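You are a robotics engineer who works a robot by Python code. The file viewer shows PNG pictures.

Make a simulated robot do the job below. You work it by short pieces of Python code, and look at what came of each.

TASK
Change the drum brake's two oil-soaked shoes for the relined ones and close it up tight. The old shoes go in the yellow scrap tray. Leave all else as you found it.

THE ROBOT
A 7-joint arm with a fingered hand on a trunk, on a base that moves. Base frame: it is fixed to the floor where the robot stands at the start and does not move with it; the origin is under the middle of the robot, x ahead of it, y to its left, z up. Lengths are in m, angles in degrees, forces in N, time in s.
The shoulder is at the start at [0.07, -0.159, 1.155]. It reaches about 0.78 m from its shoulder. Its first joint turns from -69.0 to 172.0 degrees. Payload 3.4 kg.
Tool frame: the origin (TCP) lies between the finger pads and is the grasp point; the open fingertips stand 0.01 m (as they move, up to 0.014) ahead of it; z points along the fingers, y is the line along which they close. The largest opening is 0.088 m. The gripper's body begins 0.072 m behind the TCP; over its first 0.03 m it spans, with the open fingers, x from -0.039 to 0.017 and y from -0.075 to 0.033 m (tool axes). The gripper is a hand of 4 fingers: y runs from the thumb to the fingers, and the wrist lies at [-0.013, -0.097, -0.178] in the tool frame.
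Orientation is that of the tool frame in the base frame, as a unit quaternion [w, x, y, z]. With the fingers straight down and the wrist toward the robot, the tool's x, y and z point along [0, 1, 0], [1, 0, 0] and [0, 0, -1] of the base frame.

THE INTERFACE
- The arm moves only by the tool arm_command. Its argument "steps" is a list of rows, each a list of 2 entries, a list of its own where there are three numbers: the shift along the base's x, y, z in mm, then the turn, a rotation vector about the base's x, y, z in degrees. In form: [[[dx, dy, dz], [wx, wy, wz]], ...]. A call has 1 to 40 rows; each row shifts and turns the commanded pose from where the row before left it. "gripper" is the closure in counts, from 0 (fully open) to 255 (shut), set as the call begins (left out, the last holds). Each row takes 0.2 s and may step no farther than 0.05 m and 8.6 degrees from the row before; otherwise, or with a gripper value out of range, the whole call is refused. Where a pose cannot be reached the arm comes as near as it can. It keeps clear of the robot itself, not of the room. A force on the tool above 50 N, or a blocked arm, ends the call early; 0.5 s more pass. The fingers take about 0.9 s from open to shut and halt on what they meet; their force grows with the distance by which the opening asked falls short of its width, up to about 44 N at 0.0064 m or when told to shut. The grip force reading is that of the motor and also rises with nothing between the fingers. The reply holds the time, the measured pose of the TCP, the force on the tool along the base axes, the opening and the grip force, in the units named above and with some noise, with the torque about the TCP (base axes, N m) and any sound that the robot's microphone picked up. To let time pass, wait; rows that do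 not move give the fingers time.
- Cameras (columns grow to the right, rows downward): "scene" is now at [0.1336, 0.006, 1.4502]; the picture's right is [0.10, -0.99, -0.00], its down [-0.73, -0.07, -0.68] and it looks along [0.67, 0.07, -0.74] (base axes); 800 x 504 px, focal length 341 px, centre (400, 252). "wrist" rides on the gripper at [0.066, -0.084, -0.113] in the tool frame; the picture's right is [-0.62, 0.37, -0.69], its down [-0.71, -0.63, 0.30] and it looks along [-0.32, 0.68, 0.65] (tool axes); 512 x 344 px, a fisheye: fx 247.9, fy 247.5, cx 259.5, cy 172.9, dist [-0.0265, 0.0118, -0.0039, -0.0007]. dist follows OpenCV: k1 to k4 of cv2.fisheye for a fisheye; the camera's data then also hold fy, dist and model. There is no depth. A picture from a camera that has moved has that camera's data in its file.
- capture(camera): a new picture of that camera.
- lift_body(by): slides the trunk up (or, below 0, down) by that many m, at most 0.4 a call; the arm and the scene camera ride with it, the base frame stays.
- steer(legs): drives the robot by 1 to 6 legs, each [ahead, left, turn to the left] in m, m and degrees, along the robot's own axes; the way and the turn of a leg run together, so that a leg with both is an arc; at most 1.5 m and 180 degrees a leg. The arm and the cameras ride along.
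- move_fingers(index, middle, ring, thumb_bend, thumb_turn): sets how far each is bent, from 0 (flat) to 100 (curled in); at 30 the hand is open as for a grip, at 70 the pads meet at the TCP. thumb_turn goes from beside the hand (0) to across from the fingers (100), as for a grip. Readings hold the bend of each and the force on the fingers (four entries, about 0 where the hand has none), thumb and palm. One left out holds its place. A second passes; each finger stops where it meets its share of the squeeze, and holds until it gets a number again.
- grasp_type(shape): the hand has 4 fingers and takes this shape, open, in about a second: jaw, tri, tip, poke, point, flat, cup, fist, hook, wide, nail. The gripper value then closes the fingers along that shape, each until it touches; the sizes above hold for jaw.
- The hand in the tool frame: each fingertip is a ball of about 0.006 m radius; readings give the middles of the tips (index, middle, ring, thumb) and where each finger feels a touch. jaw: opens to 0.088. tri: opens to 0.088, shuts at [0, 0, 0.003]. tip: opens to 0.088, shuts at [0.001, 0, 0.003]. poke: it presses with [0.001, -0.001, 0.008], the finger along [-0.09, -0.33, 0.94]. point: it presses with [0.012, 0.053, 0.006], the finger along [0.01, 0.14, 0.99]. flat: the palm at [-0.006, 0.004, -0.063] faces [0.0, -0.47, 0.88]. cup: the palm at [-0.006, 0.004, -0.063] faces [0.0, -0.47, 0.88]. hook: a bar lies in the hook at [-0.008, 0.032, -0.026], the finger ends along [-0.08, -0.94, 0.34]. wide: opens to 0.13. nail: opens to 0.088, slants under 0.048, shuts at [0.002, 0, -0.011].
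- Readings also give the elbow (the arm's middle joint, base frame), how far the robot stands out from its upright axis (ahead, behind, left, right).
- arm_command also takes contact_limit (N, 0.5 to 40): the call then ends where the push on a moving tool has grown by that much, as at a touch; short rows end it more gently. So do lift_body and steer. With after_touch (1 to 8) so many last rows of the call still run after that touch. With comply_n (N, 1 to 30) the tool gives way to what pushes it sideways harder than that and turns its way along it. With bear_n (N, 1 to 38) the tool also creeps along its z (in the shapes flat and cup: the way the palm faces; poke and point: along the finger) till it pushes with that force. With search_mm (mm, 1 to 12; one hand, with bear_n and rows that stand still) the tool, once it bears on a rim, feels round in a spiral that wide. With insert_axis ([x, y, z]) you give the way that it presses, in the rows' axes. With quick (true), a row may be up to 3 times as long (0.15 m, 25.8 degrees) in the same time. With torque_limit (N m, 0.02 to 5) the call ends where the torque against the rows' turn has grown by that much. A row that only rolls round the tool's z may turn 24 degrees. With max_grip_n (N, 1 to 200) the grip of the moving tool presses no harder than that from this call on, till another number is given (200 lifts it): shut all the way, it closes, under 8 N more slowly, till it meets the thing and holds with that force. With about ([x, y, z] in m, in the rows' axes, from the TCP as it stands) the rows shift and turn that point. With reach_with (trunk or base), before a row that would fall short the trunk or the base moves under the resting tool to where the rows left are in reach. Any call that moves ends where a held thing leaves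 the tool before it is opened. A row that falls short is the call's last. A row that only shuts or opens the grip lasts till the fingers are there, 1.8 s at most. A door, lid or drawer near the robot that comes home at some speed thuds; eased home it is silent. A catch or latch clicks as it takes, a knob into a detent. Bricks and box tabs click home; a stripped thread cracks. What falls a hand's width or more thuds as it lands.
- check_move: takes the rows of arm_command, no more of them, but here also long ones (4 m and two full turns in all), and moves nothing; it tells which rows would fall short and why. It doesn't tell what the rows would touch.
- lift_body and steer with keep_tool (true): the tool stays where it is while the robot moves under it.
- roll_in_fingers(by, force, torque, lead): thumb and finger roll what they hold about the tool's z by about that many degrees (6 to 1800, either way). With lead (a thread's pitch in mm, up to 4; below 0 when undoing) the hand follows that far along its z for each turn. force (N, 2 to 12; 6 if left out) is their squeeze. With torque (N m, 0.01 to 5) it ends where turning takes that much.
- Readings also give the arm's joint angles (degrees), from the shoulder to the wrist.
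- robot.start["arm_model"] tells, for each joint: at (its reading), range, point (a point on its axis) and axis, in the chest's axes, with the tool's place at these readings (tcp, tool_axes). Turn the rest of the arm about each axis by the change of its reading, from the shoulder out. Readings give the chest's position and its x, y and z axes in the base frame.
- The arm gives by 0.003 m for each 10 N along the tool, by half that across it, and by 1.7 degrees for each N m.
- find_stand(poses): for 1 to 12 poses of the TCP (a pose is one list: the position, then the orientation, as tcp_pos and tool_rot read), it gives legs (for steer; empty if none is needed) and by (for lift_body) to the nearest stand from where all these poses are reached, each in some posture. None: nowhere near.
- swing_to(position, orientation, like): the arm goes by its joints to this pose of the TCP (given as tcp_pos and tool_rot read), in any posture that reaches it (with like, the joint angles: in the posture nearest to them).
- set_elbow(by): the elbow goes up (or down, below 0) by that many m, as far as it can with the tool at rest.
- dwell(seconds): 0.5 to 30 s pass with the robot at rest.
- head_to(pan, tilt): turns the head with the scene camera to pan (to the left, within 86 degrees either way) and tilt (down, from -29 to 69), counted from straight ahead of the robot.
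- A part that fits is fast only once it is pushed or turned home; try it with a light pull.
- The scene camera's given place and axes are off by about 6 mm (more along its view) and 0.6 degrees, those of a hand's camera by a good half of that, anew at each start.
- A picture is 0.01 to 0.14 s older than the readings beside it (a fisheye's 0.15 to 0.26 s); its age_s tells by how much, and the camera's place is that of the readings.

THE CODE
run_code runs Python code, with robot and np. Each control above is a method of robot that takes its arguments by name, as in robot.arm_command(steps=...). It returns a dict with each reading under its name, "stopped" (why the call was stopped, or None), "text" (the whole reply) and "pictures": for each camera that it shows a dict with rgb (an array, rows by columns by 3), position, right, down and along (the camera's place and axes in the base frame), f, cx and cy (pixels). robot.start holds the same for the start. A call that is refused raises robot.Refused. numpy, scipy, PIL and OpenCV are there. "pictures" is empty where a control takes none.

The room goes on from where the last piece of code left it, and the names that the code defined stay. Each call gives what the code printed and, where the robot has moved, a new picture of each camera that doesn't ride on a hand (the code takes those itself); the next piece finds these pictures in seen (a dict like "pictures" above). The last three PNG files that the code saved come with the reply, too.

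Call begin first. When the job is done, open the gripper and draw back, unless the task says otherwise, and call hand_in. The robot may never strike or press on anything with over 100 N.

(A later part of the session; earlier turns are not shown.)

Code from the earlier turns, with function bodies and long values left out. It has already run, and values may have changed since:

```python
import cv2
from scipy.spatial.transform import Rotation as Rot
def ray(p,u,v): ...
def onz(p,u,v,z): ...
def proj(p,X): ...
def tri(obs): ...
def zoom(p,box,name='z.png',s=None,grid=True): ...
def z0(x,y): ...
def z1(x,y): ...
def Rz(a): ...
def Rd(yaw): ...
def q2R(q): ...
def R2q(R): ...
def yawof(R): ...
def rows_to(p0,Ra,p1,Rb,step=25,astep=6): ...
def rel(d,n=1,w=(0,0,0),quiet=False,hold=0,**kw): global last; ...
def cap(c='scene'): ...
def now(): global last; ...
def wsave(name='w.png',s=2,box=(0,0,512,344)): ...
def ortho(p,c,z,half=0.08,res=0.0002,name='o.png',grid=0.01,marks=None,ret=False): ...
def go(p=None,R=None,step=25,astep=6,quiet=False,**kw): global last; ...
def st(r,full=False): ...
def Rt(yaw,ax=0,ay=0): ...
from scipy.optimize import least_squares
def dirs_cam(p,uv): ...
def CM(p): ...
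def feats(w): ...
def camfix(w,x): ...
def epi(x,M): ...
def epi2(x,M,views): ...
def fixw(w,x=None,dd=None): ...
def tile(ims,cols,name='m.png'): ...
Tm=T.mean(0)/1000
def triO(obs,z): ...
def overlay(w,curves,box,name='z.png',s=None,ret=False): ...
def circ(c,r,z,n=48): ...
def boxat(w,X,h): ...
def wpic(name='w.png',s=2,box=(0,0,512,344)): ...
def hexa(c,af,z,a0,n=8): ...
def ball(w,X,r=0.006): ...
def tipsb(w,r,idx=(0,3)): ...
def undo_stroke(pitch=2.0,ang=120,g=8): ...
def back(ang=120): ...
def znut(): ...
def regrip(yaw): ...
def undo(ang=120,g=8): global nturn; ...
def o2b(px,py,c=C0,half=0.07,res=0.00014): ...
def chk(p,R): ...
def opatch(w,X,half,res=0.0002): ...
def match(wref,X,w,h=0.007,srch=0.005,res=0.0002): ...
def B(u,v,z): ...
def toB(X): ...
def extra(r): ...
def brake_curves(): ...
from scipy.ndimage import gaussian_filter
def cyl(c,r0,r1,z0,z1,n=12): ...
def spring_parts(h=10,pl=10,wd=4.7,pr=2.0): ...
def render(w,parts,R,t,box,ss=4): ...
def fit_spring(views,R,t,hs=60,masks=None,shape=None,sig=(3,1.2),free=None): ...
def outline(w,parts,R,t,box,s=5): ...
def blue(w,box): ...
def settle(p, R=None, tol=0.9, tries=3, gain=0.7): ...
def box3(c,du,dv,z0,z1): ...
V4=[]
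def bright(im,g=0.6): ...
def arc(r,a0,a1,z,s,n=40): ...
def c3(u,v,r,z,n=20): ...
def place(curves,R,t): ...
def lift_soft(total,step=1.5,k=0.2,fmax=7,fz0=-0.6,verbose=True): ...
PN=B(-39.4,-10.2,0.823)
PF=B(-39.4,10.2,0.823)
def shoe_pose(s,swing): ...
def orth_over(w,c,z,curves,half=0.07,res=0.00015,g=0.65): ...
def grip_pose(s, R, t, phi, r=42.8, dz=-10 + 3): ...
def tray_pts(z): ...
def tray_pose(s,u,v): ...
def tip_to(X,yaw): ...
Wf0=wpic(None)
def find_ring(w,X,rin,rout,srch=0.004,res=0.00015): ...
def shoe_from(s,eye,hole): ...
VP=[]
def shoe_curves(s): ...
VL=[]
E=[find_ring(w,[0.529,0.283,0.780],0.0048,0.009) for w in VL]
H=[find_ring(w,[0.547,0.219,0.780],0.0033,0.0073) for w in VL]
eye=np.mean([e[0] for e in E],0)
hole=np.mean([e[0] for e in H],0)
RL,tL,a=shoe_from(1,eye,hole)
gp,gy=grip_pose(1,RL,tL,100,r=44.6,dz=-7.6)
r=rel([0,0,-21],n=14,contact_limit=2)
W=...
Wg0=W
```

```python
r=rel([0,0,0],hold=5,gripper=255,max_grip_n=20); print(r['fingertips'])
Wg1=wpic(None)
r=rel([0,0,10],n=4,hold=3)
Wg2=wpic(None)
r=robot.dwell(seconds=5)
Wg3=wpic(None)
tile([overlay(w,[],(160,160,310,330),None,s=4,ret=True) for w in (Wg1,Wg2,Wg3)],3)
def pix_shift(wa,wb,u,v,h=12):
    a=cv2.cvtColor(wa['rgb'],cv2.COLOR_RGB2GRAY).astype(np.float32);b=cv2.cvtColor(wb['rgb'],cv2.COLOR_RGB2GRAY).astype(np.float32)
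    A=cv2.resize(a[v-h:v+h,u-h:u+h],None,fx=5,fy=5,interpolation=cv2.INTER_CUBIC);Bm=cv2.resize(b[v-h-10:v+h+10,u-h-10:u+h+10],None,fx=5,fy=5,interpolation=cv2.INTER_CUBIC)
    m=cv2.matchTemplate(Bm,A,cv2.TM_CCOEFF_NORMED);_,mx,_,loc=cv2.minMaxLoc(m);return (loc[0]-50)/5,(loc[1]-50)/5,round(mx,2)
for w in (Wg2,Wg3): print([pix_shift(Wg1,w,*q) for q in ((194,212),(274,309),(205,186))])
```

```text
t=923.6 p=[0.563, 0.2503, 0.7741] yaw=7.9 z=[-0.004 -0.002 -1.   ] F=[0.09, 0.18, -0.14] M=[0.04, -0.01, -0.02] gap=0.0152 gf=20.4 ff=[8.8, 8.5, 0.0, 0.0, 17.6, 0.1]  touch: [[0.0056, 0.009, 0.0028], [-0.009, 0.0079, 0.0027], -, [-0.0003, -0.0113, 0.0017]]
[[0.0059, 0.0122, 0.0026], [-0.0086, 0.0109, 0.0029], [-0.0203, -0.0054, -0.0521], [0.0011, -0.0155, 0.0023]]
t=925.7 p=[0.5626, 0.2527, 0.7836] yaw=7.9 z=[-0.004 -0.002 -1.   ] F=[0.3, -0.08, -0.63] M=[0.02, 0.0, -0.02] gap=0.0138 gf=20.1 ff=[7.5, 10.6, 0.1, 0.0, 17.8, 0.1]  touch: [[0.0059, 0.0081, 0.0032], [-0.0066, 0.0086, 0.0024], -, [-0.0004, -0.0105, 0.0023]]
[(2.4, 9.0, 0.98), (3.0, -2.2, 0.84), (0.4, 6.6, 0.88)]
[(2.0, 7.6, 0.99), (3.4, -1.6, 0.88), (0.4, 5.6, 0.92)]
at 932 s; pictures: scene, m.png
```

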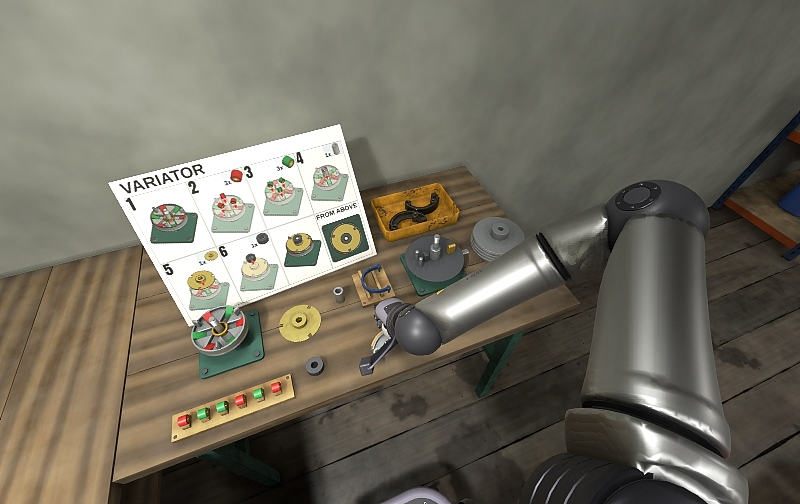

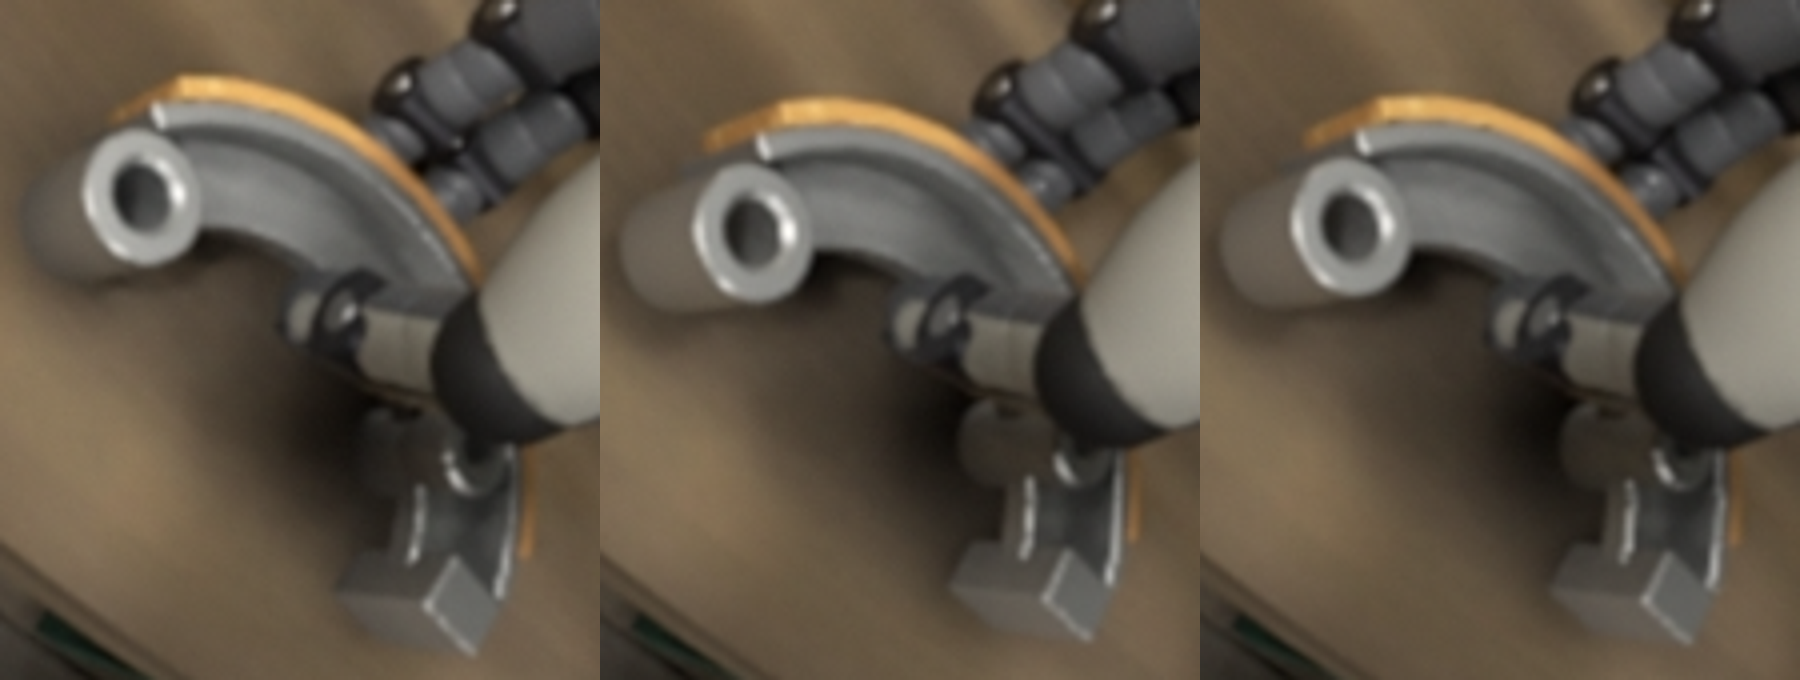

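```python
def gray5(w): return cv2.resize(cv2.cvtColor(w['rgb'],cv2.COLOR_RGB2GRAY).astype(np.float32),None,fx=5,fy=5,interpolation=cv2.INTER_CUBIC)
class Tracker:
    def __init__(s,wref,R,t,feats):
        s.g=gray5(wref); s.uv=np.array([f[:2] for f in feats],float); s.h=[f[3] for f in feats]
        X=np.array([onz(wref,f[0],f[1],t[2]+f[2]/1000) for f in feats]); s.P=(X-t)@R
        C=CM(wref); s.Rc=C.T@R; s.tc=C.T@(t-wref['position']); s.Rc0=s.Rc.copy(); s.tc0=s.tc.copy()
    def track(s,w,passes=(12,3),show=None,verbose=True):
        C=CM(w); R=C@s.Rc; t=w['position']+C@s.tc; g=gray5(w)
        for sr in passes:
            pred=proj(w,s.P@R.T+t); obs=[];sc=[]
            for (u,v),(pu,pv),h in zip(s.uv,pred,s.h):
                U,V_=int(round(u*5+2)),int(round(v*5+2)); PU,PV=int(round(pu*5+2)),int(round(pv*5+2)); H_=h*5;S_=sr*5
                m=cv2.matchTemplate(g[PV-H_-S_:PV+H_+S_+1,PU-H_-S_:PU+H_+S_+1],s.g[V_-H_:V_+H_+1,U-H_:U+H_+1],cv2.TM_CCOEFF_NORMED);_,mx,_,loc=cv2.minMaxLoc(m)
                obs.append([u+(PU+loc[0]-S_-U)/5,v+(PV+loc[1]-S_-V_)/5]);sc.append(mx)
            obs=np.array(obs);sc=np.array(sc);wt=np.clip((sc-0.5)/0.4,0.02,1); wt[0]*=2
            R0_=C@s.Rc0;t0_=w['position']+C@s.tc0; pc=s.P.mean(0)
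            def pose(x): 
                Rn=R0_@Rot.from_rotvec(np.radians(x[3:])).as_matrix(); return Rn,t0_+R0_@pc+x[:3]/1000-Rn@pc
            def f(x):
                Rn,tn=pose(x); return np.concatenate([((proj(w,s.P@Rn.T+tn)-obs)*wt[:,None]/0.4).ravel(),x[:3]/3,x[3:]/5])
            sol=least_squares(f,np.zeros(6),loss='soft_l1'); R,t=pose(sol.x)
        s.Rc=C.T@R; s.tc=C.T@(t-w['position'])
        if verbose: print('shift',sol.x.round(1),'ncc',sc.round(2),'res',np.linalg.norm(proj(w,s.P@R.T+t)-obs,axis=1).round(1),'up',R[:,2].round(3))
        return R,t
featsL=[(193.9,211.5,0,13),(196.5,189.5,0,6),(201.9,180.5,0,6),(267.9,308.9,0,6),(279.5,320.5,0,5),(274.5,297.5,0,5),(291.9,295.5,0,5),(286.1,306.5,0,5),(263.5,298.5,-8,5)]
e0,_=find_ring(Wg0,[0.529,0.284,0.780],0.0048,0.009); print(e0,eye)
tL0=tL+(e0-eye)
TK=Tracker(Wg0,RL,tL0,featsL)
for w in (Wg1,Wg2,Wg3): R_,t_=TK.track(w)
overlay(Wg3,place(shoe_curves(1),R_,t_),(150,150,330,340))
```

```text
[0.53   0.2839 0.78  ] [0.5294 0.2841 0.78  ]
shift [-0.7  0.4  0.  -0.1 -0.3 -2.6] ncc [1.   0.99 1.   0.99 0.96 0.99 0.97 0.99 0.99] res [0.  0.  0.1 0.3 0.1 0.1 0.3 0.5 0.3] up [0.002 0.005 1.   ]
shift [ 1.  -3.  -0.7 -0.2  2.5  2.8] ncc [0.98 0.93 0.99 0.96 0.95 0.99 0.94 0.98 0.97] res [0.  0.2 0.1 0.4 0.2 0.  0.5 0.1 0.8] up [ 0.003 -0.043  0.999]
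shift [ 0.7 -2.6 -0.4 -0.3  1.3  1.6] ncc [0.99 0.95 0.99 0.98 0.95 0.99 0.97 0.96 0.94] res [0.1 0.3 0.2 0.2 0.2 0.1 0.8 0.5 0.1] up [ 0.004 -0.021  1.   ]
at 932 s; pictures: z.png
```

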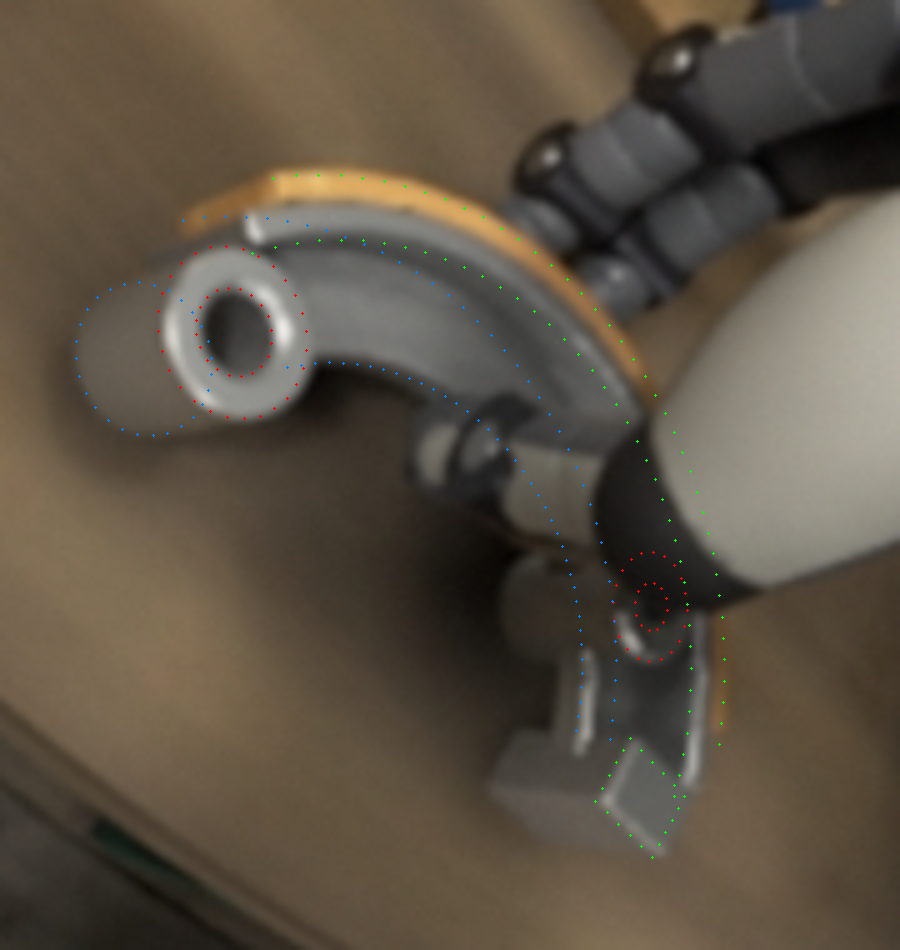

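```python
def tool_for(w,Rcur,tcur,Rgoal,tgoal,m=None):
    # tool pose that takes the held thing from (Rcur,tcur) to the goal
    m=0.55*w['tcp']+0.45*(np.array(w['raw']['position'])-w['R']@Tm)
    dR=Rgoal@Rcur.T; return tgoal+dR@(m-tcur),dR@w['R']
r=rel([5,0,118],n=12,quiet=True)
Rgo,tgo=shoe_pose(1,28)
W=wpic(None); R_,t_=TK.track(W)
pt,Rt_=tool_for(W,R_,t_,Rgo,tgo); print(pt,yawof(Rt_),Rt_[:,2]); chk(pt,Rt_)
r=go([pt[0],pt[1],0.902],Rt_,step=10,astep=3); print(r['joint angles'])
r=go(pt+[0,0,0.042],Rt_,step=5,contact_limit=2)
W=wpic(None); R_,t_=TK.track(W)
im=overlay(W,place(shoe_curves(1),R_,t_)+[np.vstack([circ(P[:2],0.0035,0.8245,12) for P in (PN,PF)])]+brake_curves()[:2],(130,150,330,340))
```

```text
shift [ 0.6 -2.4 -0.8 -0.   1.3  1. ] ncc [0.99 0.95 0.92 0.88 0.87 0.97 0.83 0.94 0.96] res [0.  0.1 0.3 0.5 0.3 0.3 0.3 0.4 0.5] up [-0.001 -0.02   1.   ]
[0.7545 0.1425 0.8168] 42.46211908782389 [ 0.0079 -0.0206 -0.9996]
[0.7545 0.1425 0.8168] every row is in reach
t=941.6 p=[0.7546, 0.1409, 0.9033] yaw=42.2 z=[ 0.012 -0.016 -1.   ] F=[0.1, -0.3, -1.1] M=[0.01, 0.0, -0.02] gap=0.015 gf=20.0 ff=[7.3, 10.4, 0.0, 0.1, 17.6, 0.0]  touch: [[0.005, 0.0076, 0.003], [-0.0068, 0.0077, 0.0021], -, [-0.0001, -0.0114, 0.0016]]
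[110.6, 53.4, 51.9, 75.5, -53.9, -39.2, -32.2]
t=944.5 p=[0.7536, 0.1443, 0.8577] yaw=42.3 z=[ 0.01  -0.022 -1.   ] F=[0.1, 0.5, -1.2] M=[0.0, 0.02, 0.0] gap=0.0141 gf=19.7 ff=[6.2, 11.3, 0.1, 0.0, 17.5, 0.1]  touch: [[0.0062, 0.0078, 0.0033], [-0.0068, 0.008, 0.0022], -, [-0.0011, -0.0123, 0.0021]]
shift [ 1.5 -1.5 -1.8  0.9  1.2  1. ] ncc [0.92 0.95 0.97 0.71 0.54 0.95 0.71 0.92 0.95] res [0.2 0.3 0.9 1.7 1.5 0.2 3.2 0.5 1.5] up [-0.013 -0.006  1.   ]
at 945 s; pictures: scene, z.png
```

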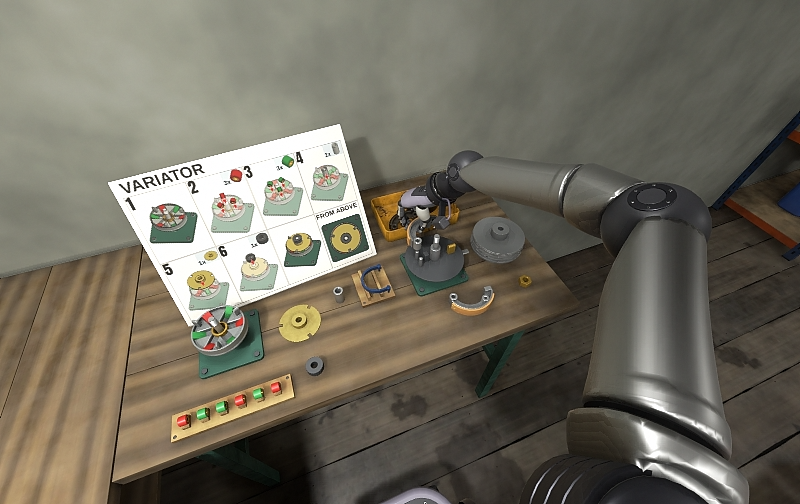

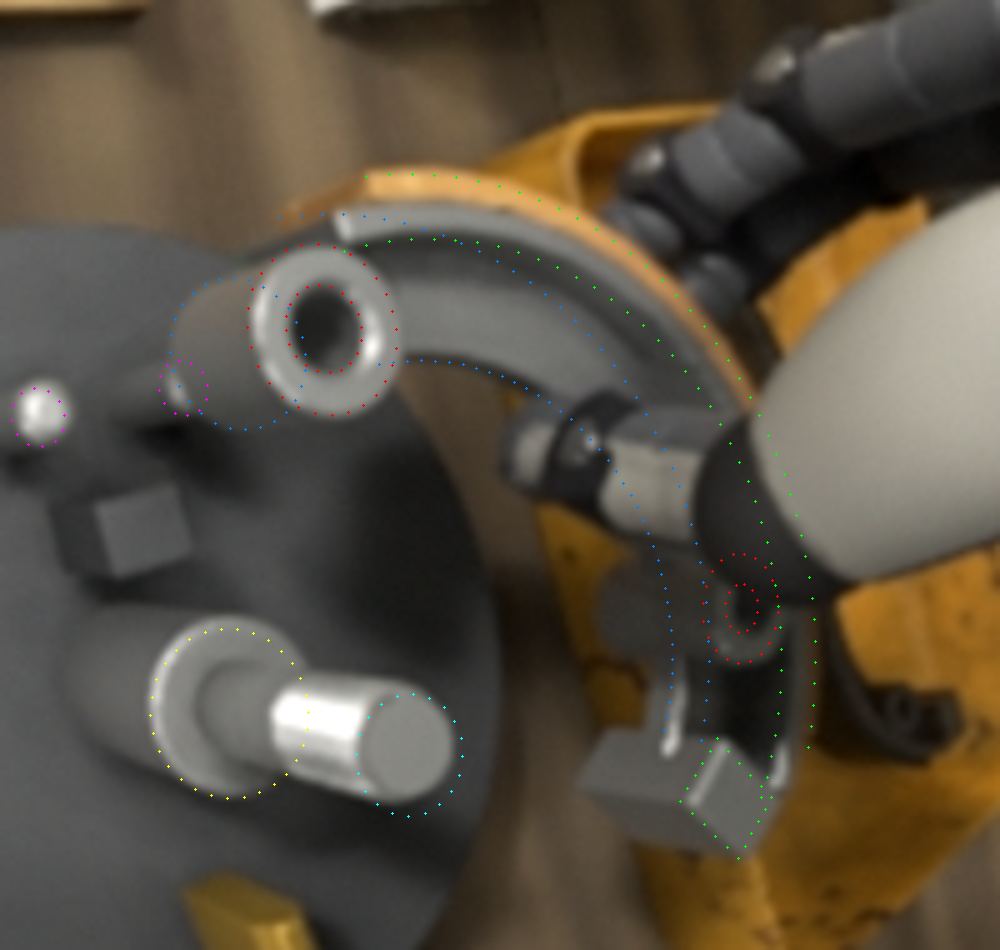

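```python
def find_disc(w,X,r,srch=0.004,res=0.00015,sign=1):
    h=r+0.002; n=int(2*h/res); ii,jj=np.mgrid[0:n,0:n]; rr=np.hypot(ii+.5-n/2,jj+.5-n/2)*res
    T_=gaussian_filter(sign*(rr<r).astype(float),4).astype(np.float32)
    b=cv2.cvtColor(opatch(w,np.array(X),h+srch,res),cv2.COLOR_RGB2GRAY).astype(np.float32)
    m=cv2.matchTemplate(b,T_,cv2.TM_CCOEFF_NORMED);_,mx,_,loc=cv2.minMaxLoc(m); c=(b.shape[0]-n)/2
    return np.array(X)+np.array([-(loc[1]-c)*res,-(loc[0]-c)*res,0]),mx
for w in VP+V4+[Wf0]: print([((find_disc(w,[*P[:2],0.8255],0.0033)[0][:2]-P[:2])*1000).round(1) for P in (PN,PF)])
def eye_err(w,s,R_,t_):
    P,O=(PF,PN) if s>0 else (PN,PF)
    d,q=find_disc(w,[*O[:2],0.8255],0.0033); off=d[:2]-O[:2]
    bot=R_@np.array([-0.0394,0.0102*s,-0.02])+t_; top=R_@np.array([-0.0394,0.0102*s,0])+t_
    e=(P[:2]+off-bot[:2])*1000
    print('other pin off',(off*1000).round(1),round(q,2),'err bottom',e.round(1),'err top',((P[:2]+off-top[:2])*1000).round(1),'bottom z',round(bot[2],4))
    return e,bot[2]
e,zb=eye_err(W,1,R_,t_)
r=rel([e[0],e[1],(0.833-zb)*1000],n=4,hold=2,quiet=True)
for k in range(3):
    W=wpic(None); R_,t_=TK.track(W,passes=(4,2)); e,zb=eye_err(W,1,R_,t_)
    if np.hypot(*e)<0.6: break
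    r=rel([e[0],e[1],0],hold=2,quiet=True)
im=overlay(W,place(shoe_curves(1),R_,t_)+[np.vstack([circ(P[:2],0.0035,0.8245,12) for P in (PN,PF)])]+brake_curves()[:2],(130,150,330,340))
```

```text
[array([0. , 0.8]), array([0.3, 0.6])]
[array([ 0.6, -0.3]), array([ 0.9, -0.5])]
[array([ 0.1, -0.2]), array([ 0.3, -0.2])]
[array([-0.1, -0.3]), array([ 0.1, -0.3])]
[array([-0.1,  1. ]), array([0.3, 1. ])]
[array([0.4, 0.8]), array([0.8, 0.6])]
other pin off [0.3 0.9] 0.96 err bottom [ 0.8 -1.2] err top [ 1.1 -1.1] bottom z 0.8428
shift [ 1.6 -1.5 -1.8  1.3  1.2  1.1] ncc [0.92 0.94 0.95 0.75 0.55 0.96 0.55 0.92 0.96] res [0.2 0.3 1.  1.4 0.9 0.  2.  0.3 1.8] up [-0.016 -0.009  1.   ]
other pin off [0.4 0. ] 0.95 err bottom [-0.1 -0.5] err top [ 0.2 -0.3] bottom z 0.8322
at 947 s; pictures: scene, z.png
```

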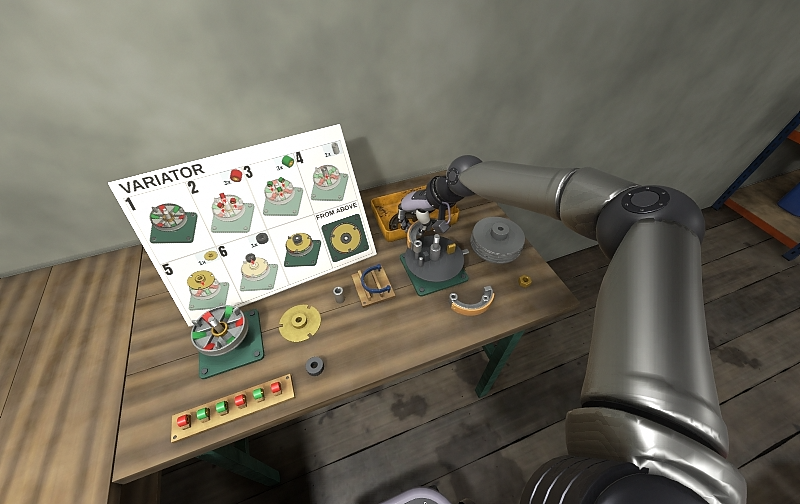

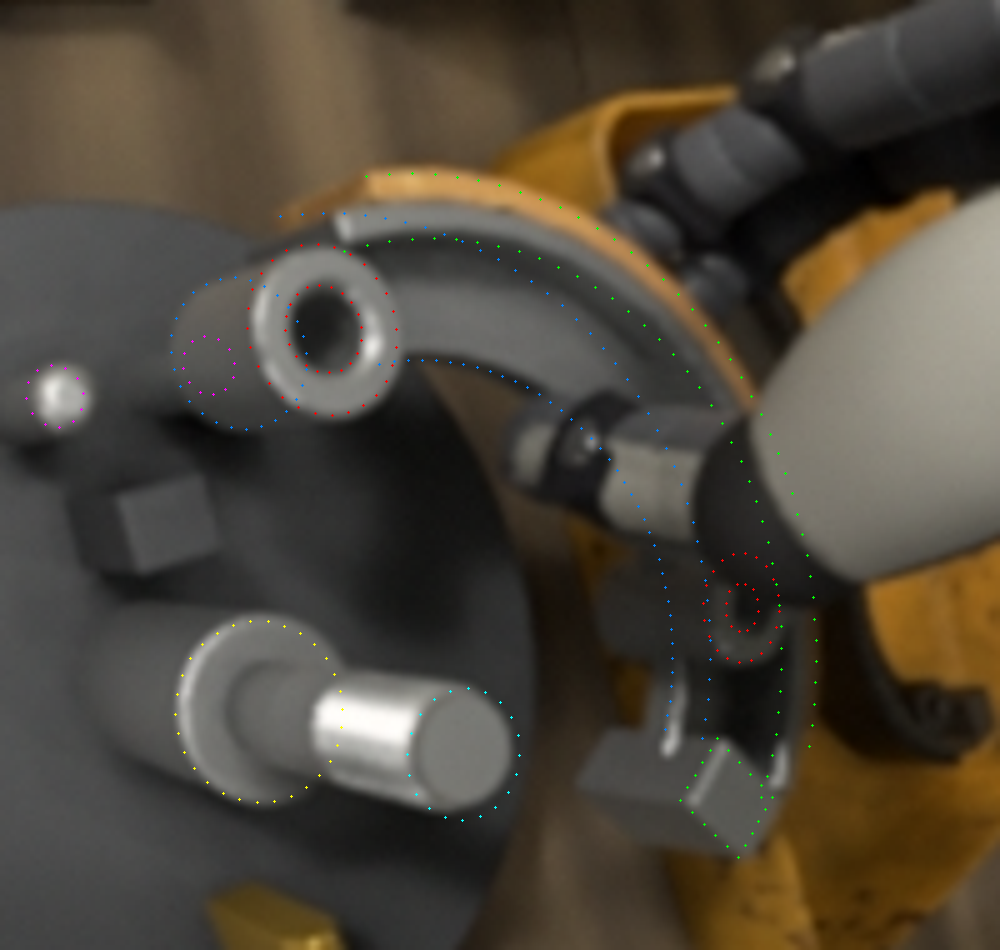

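```python
def lower_soft(total,step=1.5,k=0.2,fmax=2.0,verbose=True):
    done=0; f=np.array(robot.dwell(seconds=0.5)['mean force'])
    for it in range(60):
        lat=np.clip(f[:2]*k*(abs(f[:2])>0.8),-0.7,0.7)
        dz=-min(step,total-done) if np.hypot(*f[:2])<2.5 or it%3==2 else 0
        r=rel([lat[0],lat[1],dz],hold=3,quiet=True); f=np.array(r['mean force']); done-=dz
        if verbose: print(round(done,1),toB(r['tcp_pos']),f,r['moment'],r['finger_gap'],r['finger forces'][:2],r['finger forces'][4],r['stopped'] or '',' '.join(l for l in r['text'].split('\n') if 'sound' in l or 'heard' in l))
        if r['stopped'] or f[2]>fmax or done>=total-1e-6: break
    return r
r=rel([0,-0.3,0],quiet=True)
r=lower_soft(18)
W=wpic(None); R_,t_=TK.track(W,passes=(6,2)); e,zb=eye_err(W,1,R_,t_)
im=overlay(W,place(shoe_curves(1),R_,t_)+[np.vstack([circ(P[:2],0.0035,0.8245,12) for P in (PN,PF)])]+brake_curves()[:2],(130,150,330,340))
```

```text
1.5 [-28.1  53.6 846.2] [ 0.13  0.05 -1.1 ] [-0.01, -0.02, 0.02] 0.014 [5.9, 11.8] 18.0  
3.0 [-29.3  54.2 844.2] [ 0.18 -0.04 -0.73] [-0.01, -0.02, -0.02] 0.0134 [5.2, 12.4] 17.7  
4.5 [-28.2  53.4 843.2] [ 0.05  0.27 -0.94] [0.04, -0.02, -0.02] 0.0139 [6.1, 11.6] 17.7  
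6.0 [-29.8  53.4 842.2] [-0.16  0.09 -1.31] [0.01, -0.03, 0.02] 0.0139 [6.0, 11.6] 17.7  
7.5 [-28.1  53.3 840.3] [ 0.14 -0.34 -0.94] [0.03, -0.01, -0.03] 0.0138 [7.0, 10.4] 17.4  
9.0 [-27.6  54.  839.3] [ 0.34 -0.07 -0.32] [0.04, 0.03, -0.04] 0.0138 [7.3, 10.5] 17.6  
10.5 [-28.4  54.  838.4] [ 0.87 -0.62  0.24] [0.01, 0.04, 0.0] 0.0138 [7.2, 10.7] 17.6  
12.0 [-29.   53.9 836.6] [ 1.   -0.48  0.57] [0.02, 0.03, -0.03] 0.0138 [7.6, 11.4] 18.0  
13.5 [-28.7  54.8 835. ] [0.8  0.32 0.41] [0.0, 0.03, -0.01] 0.0138 [7.8, 11.6] 18.5  
15.0 [-28.7  54.6 834.1] [1.6  0.06 0.94] [0.04, 0.09, 0.01] 0.0134 [7.6, 12.3] 18.4  
16.5 [-28.4  55.6 832.9] [ 1.74 -0.03  0.5 ] [0.02, 0.03, -0.05] 0.013 [6.6, 14.1] 18.5  
18.0 [-29.4  55.2 830.6] [ 2.13 -0.96  0.53] [0.01, 0.07, 0.02] 0.0132 [7.0, 13.2] 18.5  
shift [-1.8 -0.7  0.8 -0.4 -3.   0.8] ncc [ 0.12  0.46  0.83 -0.23 -0.03  0.69  0.47  0.09  0.35] res [3.3 3.7 0.  3.4 1.7 0.2 3.  2.4 1.6] up [-0.03   0.067  0.997]
other pin off [0.8 0.5] 0.94 err bottom [1.8 1. ] err top [ 2.4 -0.3] bottom z 0.8148
at 960 s; pictures: scene, z.png
```

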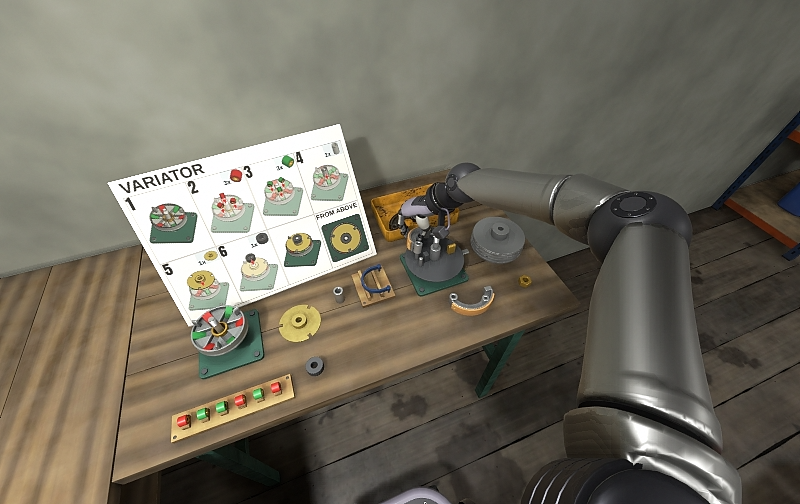

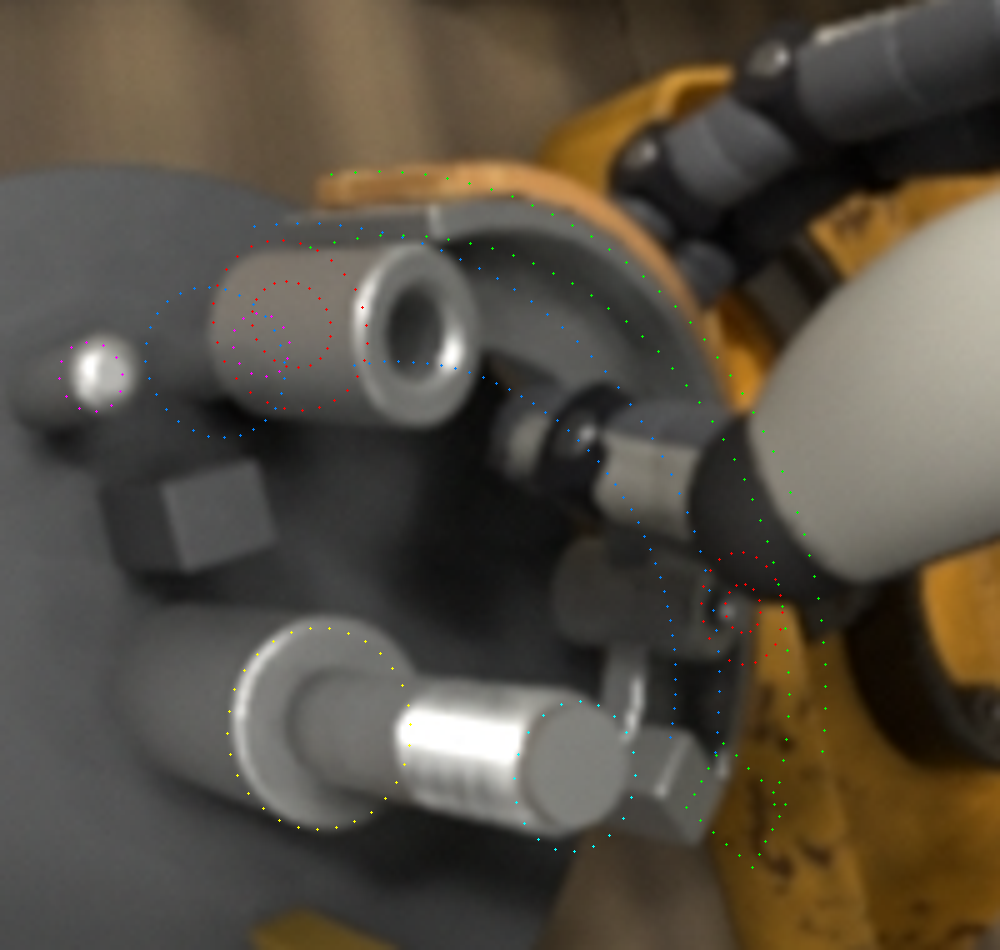

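```python
def pnp(w,P,uv,R,t):
    pc=P.mean(0)
    def pose(x): Rn=R@Rot.from_rotvec(np.radians(x[3:])).as_matrix(); return Rn,t+R@pc+x[:3]/1000-Rn@pc
    def f(x): Rn,tn=pose(x); return ((proj(w,P@Rn.T+tn)-uv)/0.5).ravel()
    s=least_squares(f,np.zeros(6),loss='soft_l1'); print('res',(np.linalg.norm(s.fun.reshape(-1,2),axis=1)*0.5).round(1)); return pose(s.x)
zp=lambda x,y:(130+x/5-.5,150+y/5-.5)
idx=[0,1,3,4,5,7,8]; uv=np.array([zp(415,333),zp(435,220),zp(662,792),zp(700,843),zp(688,735),zp(722,770),zp(632,728)])
R_,t_=pnp(W,TK.P[idx],uv,R_,t_); print(R_[:,2],np.degrees(np.arccos(R_[2,2])),Rot.from_matrix(R_).as_euler('ZYX',degrees=True))
e,zb=eye_err(W,1,R_,t_)
print('tcp in shoe',R_.T@(W['tcp']-t_)*1000,'heel bottom',R_@np.array([0.047,0.01,-0.02])+t_)
im=overlay(W,place(shoe_curves(1),R_,t_)+[np.vstack([circ(P[:2],0.0035,0.8245,12) for P in (PN,PF)])]+brake_curves()[:2],(130,150,330,340))
r=robot.dwell(seconds=2); st(r)
```

```text
res [0.5 0.5 0.6 1.1 0.2 0.9 1.2]
[ 0.1919 -0.1575  0.9686] 14.39718766429013 [-56.2289  13.7847  -4.1273]
other pin off [0.8 0.5] 0.94 err bottom [-1.7 -0.6] err top [-5.5  2.6] bottom z 0.8252
tcp in shoe [-12.0086  41.6702  -5.4376] heel bottom [0.7599 0.0794 0.8046]
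t=961.5 p=[0.7554, 0.1419, 0.8319] yaw=43.0 z=[ 0.004 -0.021 -1.   ] F=[1.62, -0.75, 0.48] M=[0.01, 0.03, -0.01] gap=0.0135 gf=19.9 ff=[6.0, 12.2, 0.1, 0.0, 18.4, 0.0]  touch: [[0.0079, 0.0082, 0.0029], [-0.0048, 0.0079, 0.0029], -, [0.0027, -0.0109, 0.0019]]
at 962 s; pictures: scene, z.png
```

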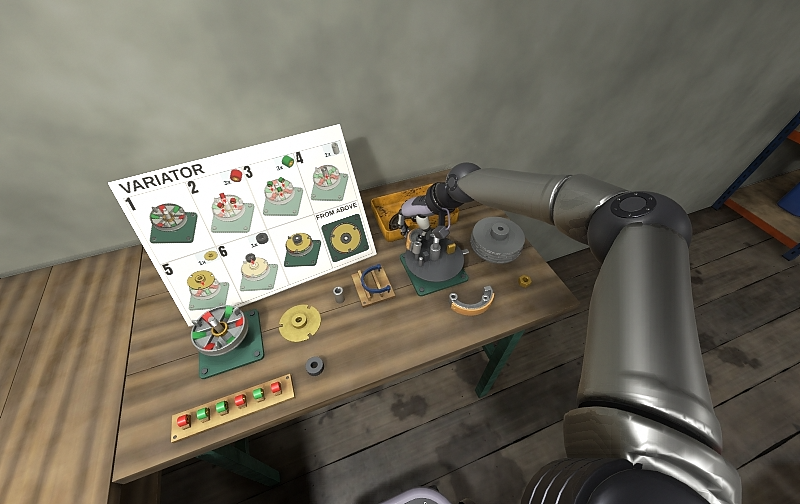

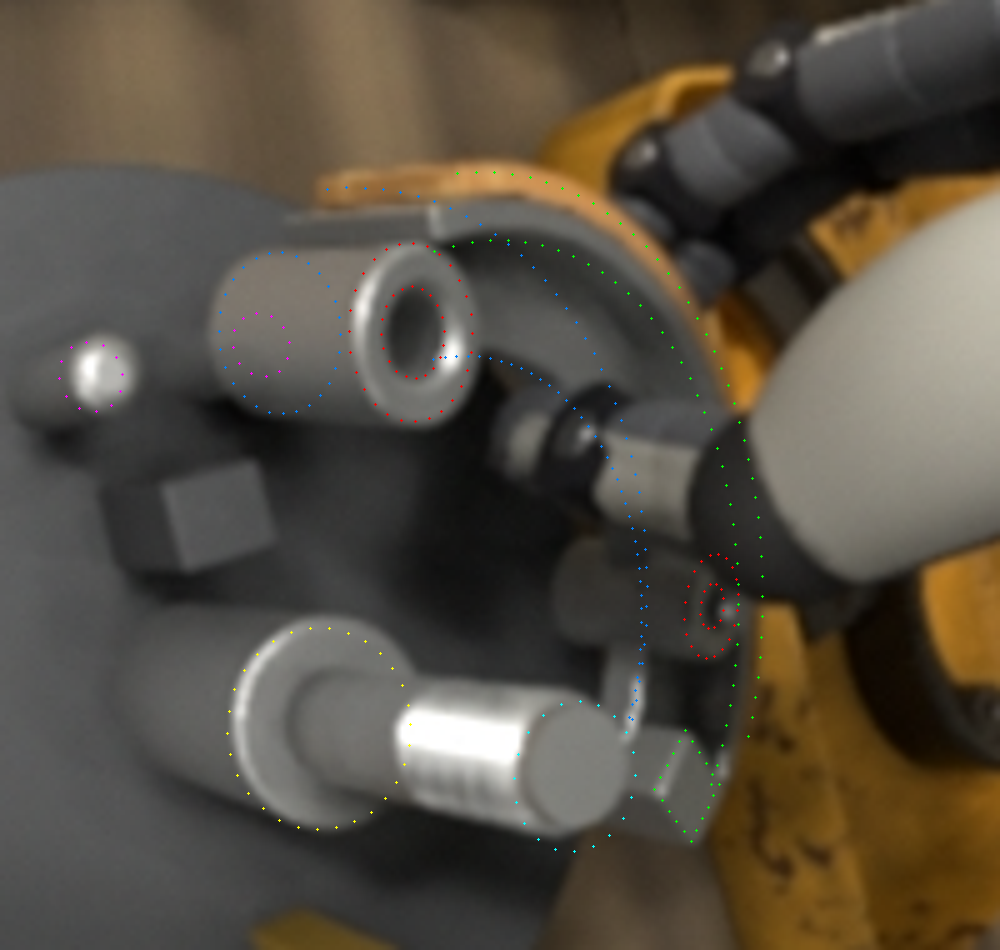

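```python
Wt=W; Rt0=R_.copy(); tt0=t_.copy()
TK2=Tracker(Wt,R_,t_,[(212.5,216.1,0,13),(216.5,193.5,0,6),(261.9,307.9,0,5),(267.1,296.5,0,5),(273.9,303.5,0,4),(255.9,295.1,-8,4)]); TK2.P=TK.P[[0,1,3,5,7,8]].copy()
axis=np.cross(R_[:,2],[0,0,1]); ang=np.degrees(np.arcsin(np.linalg.norm(axis))); axis/=np.linalg.norm(axis)
piv=np.array([*PF[:2],0.8255])
r=rel([0.5,-0.25,0],hold=3)
for k in range(4):
    p=np.array(r['tcp_pos'])
    r=robot.arm_command(steps=[[[0,0,0],(axis*ang/12).tolist()]]*2+[[[0,0,0],[0,0,0]]]*4,about=(piv-p).tolist()); f=np.array(r['mean force']); print(toB(r['tcp_pos']),f,r['finger forces'],r['stopped'])
    if np.hypot(*f[:2])>0.8:
        r=rel([f[0]*0.3,f[1]*0.3,0],hold=4,quiet=True); print('   ',r['mean force'])
    W=wpic(None); print(pix_shift(Wt,W,212,216,13))
R_,t_=TK2.track(W,passes=(8,2)); e,zb=eye_err(W,1,R_,t_)
im=overlay(W,place(shoe_curves(1),R_,t_)+[np.vstack([circ(P[:2],0.0035,0.8245,12) for P in (PN,PF)])]+brake_curves()[:2],(130,150,330,340))
```

```text
t=962.4 p=[0.7554, 0.1419, 0.8319] yaw=43.0 z=[ 0.004 -0.021 -1.   ] F=[0.29, -1.07, 0.45] M=[0.03, 0.06, -0.03] gap=0.0135 gf=19.6 ff=[5.3, 12.9, 0.1, 0.0, 18.4, 0.1]  touch: [[0.0077, 0.0078, 0.003], [-0.0051, 0.0077, 0.0031], -, [0.002, -0.0105, 0.002]]
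[-29.6  54.3 833.1] [-0.17 -0.03  0.52] [6.3, 12.7, 0.0, 0.0, 18.9, 0.1] None
(-1.0, -6.2, 0.99)
[-28.4  55.3 833.7] [-0.06  0.07  0.3 ] [5.2, 14.2, 0.1, 0.0, 19.2, 0.0] None
(0.0, -4.8, 0.99)
[-28.6  54.7 836.1] [ 0.07 -0.19  0.42] [5.1, 14.3, 0.0, 0.1, 19.3, 0.0] None
(0.6, -4.0, 0.99)
[-28.7  54.6 837.4] [0.11 0.2  0.19] [5.2, 14.3, 0.0, 0.1, 19.3, 0.1] None
(0.4, -4.2, 0.99)
shift [ 0.5  0.9 -3.3  5.3  1.5 -2.9] ncc [0.99 0.94 0.32 0.97 0.82 0.75] res [0.1 0.2 3.3 1.2 0.9 0.3] up [ 0.    -0.122  0.992]
other pin off [0.6 0.9] 0.91 err bottom [-5.6 -3.8] err top [-5.6 -1.4] bottom z 0.8227
at 970 s; pictures: scene, z.png
```

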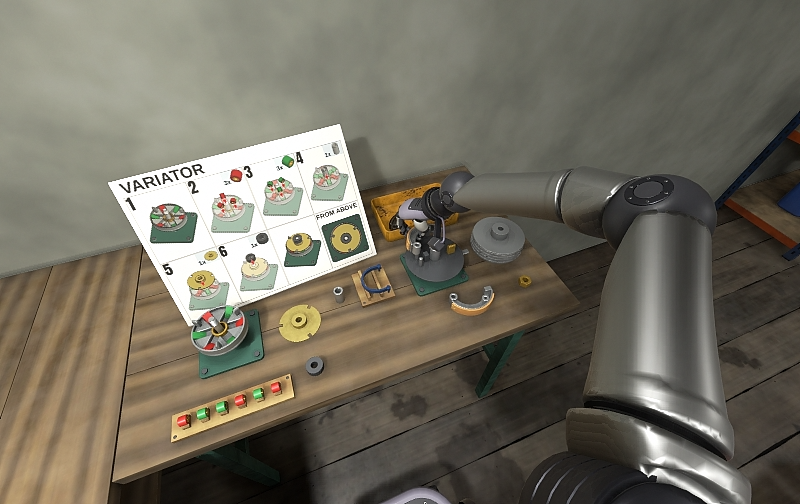

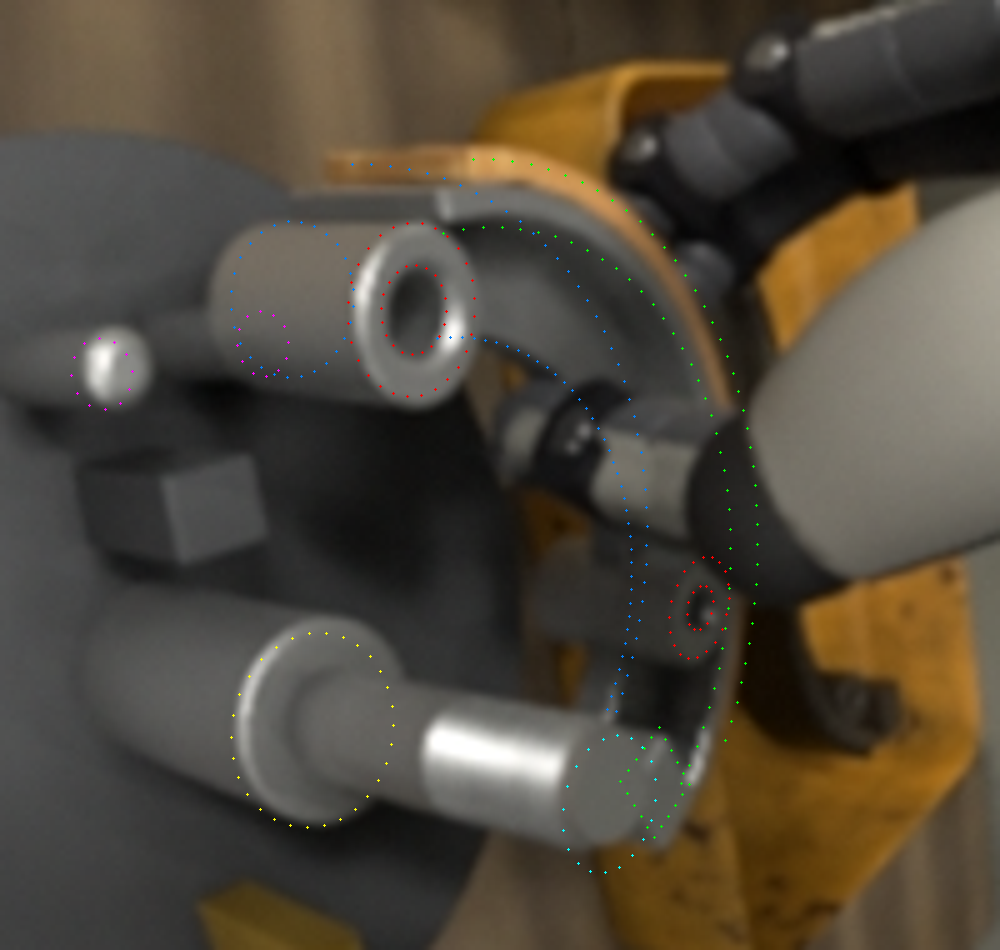

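```python
r=rel([0,0,12],n=6,hold=2)
r=rel([0,0,60],n=8,hold=1,contact_limit=3)
W=wpic('w.png',box=(130,150,330,340),s=5)
print(pix_shift(Wt,W,212,216,13))
```

```text
t=971.4 p=[0.7557, 0.1435, 0.8491] yaw=42.9 z=[ 0.135 -0.133 -0.982] F=[-0.62, 0.13, -0.95] M=[0.03, -0.01, 0.0] gap=0.0138 gf=20.0 ff=[5.3, 15.5, 0.0, 0.0, 20.3, 0.1]  touch: [[0.008, 0.0077, 0.003], [-0.0028, 0.0071, 0.0024], -, [0.0004, -0.0122, 0.0024]]
t=974.3 p=[0.7557, 0.1429, 0.9093] yaw=42.9 z=[ 0.135 -0.133 -0.982] F=[-0.1, 0.1, -1.1] M=[0.03, 0.0, 0.04] gap=0.0139 gf=19.6 ff=[5.5, 14.8, 0.1, 0.0, 20.1, 0.0]  touch: [[0.0081, 0.009, 0.0031], [-0.0031, 0.0079, 0.003], -, [0.0007, -0.0114, 0.0025]]
(-6.0, -3.0, 0.93)
at 975 s; pictures: scene, w.png
```

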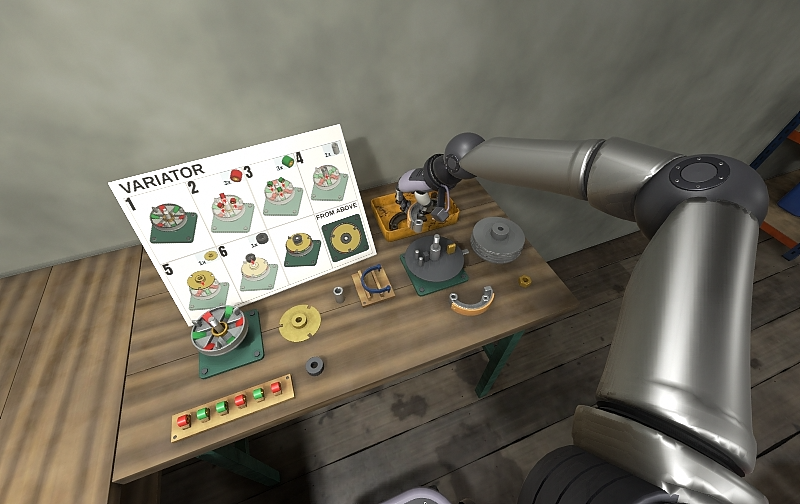

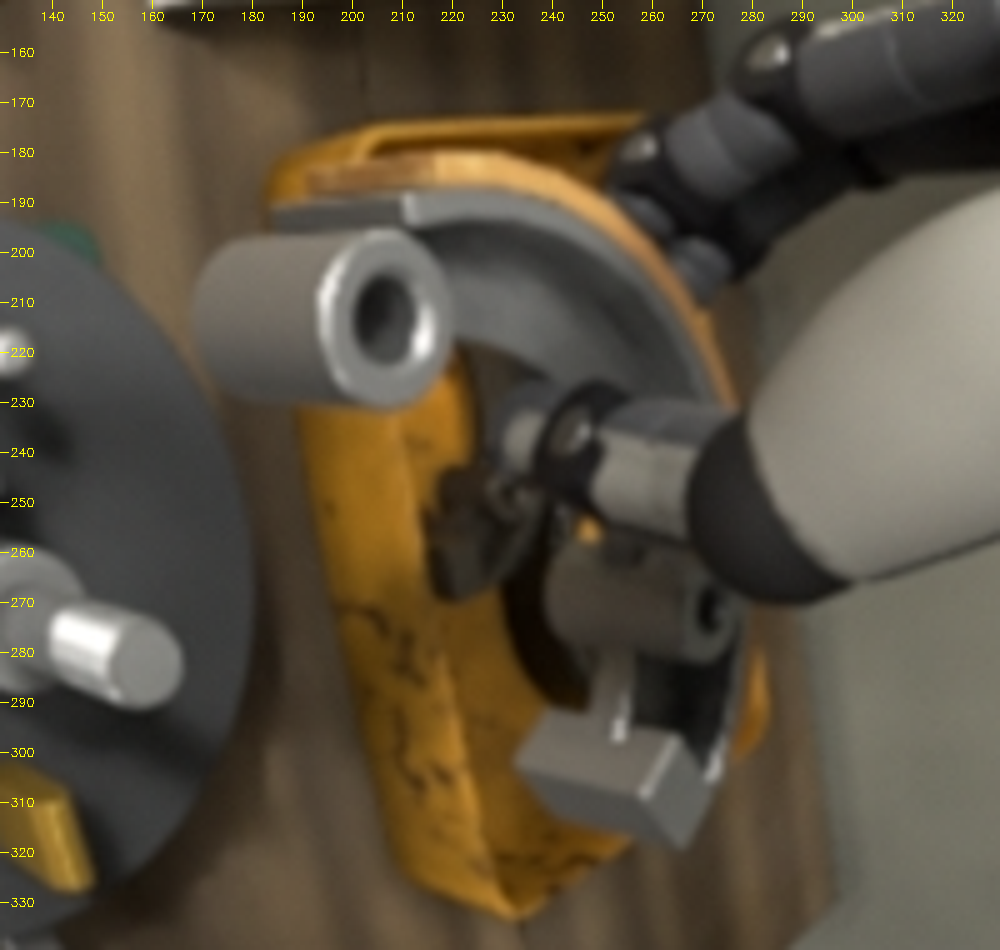

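```python
uv=np.array([zp(385,320),zp(410,208),zp(645,795),zp(682,850),zp(675,733),zp(712,772),zp(618,735)])
R_,t_=pnp(W,TK.P[idx],uv,R_,t_+[0,0,0.072]); print(R_[:,2],'tcp in shoe',R_.T@(W['tcp']-t_)*1000)
Rgo,tgo=Rz(-90+5),np.array([0.545,0.21,0.780])
pt,Rt_=tool_for(W,R_,t_,Rgo,tgo); print(pt,yawof(Rt_),Rt_[:,2]); chk(pt,Rt_)
r=go([0.66,0.20,0.908],Rt_,step=10,astep=3)
r=go([pt[0],pt[1],0.85],Rt_,step=10,astep=3)
r=go(pt+[0,0,0.014],Rt_,step=6,contact_limit=2)
r=rel([0,0,-18],n=18,contact_limit=3)
W=wpic('w.png',box=(130,150,330,340),s=5)
```

```text
res [0.7 0.6 0.8 1.3 0.9 1.3 0.1]
[ 0.0242 -0.0494  0.9984] tcp in shoe [-10.9392  42.6318  -3.7642]
[0.5864 0.224  0.7754] 14.6414064908525 [ 0.0542 -0.2348 -0.9704]
[0.5864 0.224  0.7754] every row is in reach
t=979.0 p=[0.6591, 0.2002, 0.9085] yaw=14.7 z=[ 0.051 -0.233 -0.971] F=[-0.2, 0.3, -0.5] M=[0.03, -0.04, -0.01] gap=0.0142 gf=20.0 ff=[7.5, 10.7, 0.0, 0.0, 17.5, 0.1]  touch: [[0.0076, 0.0088, 0.0033], [-0.008, 0.0093, 0.0034], -, [0.0001, -0.0096, 0.0022]]
t=982.0 p=[0.5863, 0.2238, 0.8508] yaw=14.7 z=[ 0.061 -0.233 -0.971] F=[-0.5, -0.6, -1.2] M=[-0.01, -0.02, -0.03] gap=0.014 gf=20.4 ff=[7.2, 10.5, 0.0, 0.0, 17.1, 0.0]  touch: [[0.0074, 0.0085, 0.0029], [-0.0082, 0.0076, 0.0031], -, [-0.0011, -0.0112, 0.0017]]
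t=985.5 p=[0.5859, 0.224, 0.7893] yaw=14.1 z=[ 0.057 -0.233 -0.971] F=[0.7, -0.2, -2.1] M=[0.02, -0.02, 0.01] gap=0.0141 gf=20.1 ff=[8.3, 10.2, 0.1, 0.0, 18.2, 0.1]  touch: [[0.008, 0.0077, 0.0029], [-0.008, 0.0084, 0.0034], -, [-0.0013, -0.0108, 0.002]]
t=989.8 p=[0.5855, 0.2247, 0.7716] yaw=14.1 z=[ 0.054 -0.231 -0.971] F=[0.2, 0.6, -0.2] M=[0.04, 0.03, 0.01] gap=0.014 gf=19.6 ff=[8.4, 11.8, 0.0, 0.1, 19.6, 0.0] STOP stopped in row 18: the force on the tool changed by as much as was asked; the commanded pose now lies on the row's line, as far along as the tool got touch: [[0.0072, 0.0077, 0.0029], [-0.0097, 0.0082, 0.002], -, [-0.0022, -0.0115, 0.0019]]
at 990 s; pictures: scene, w.png
```

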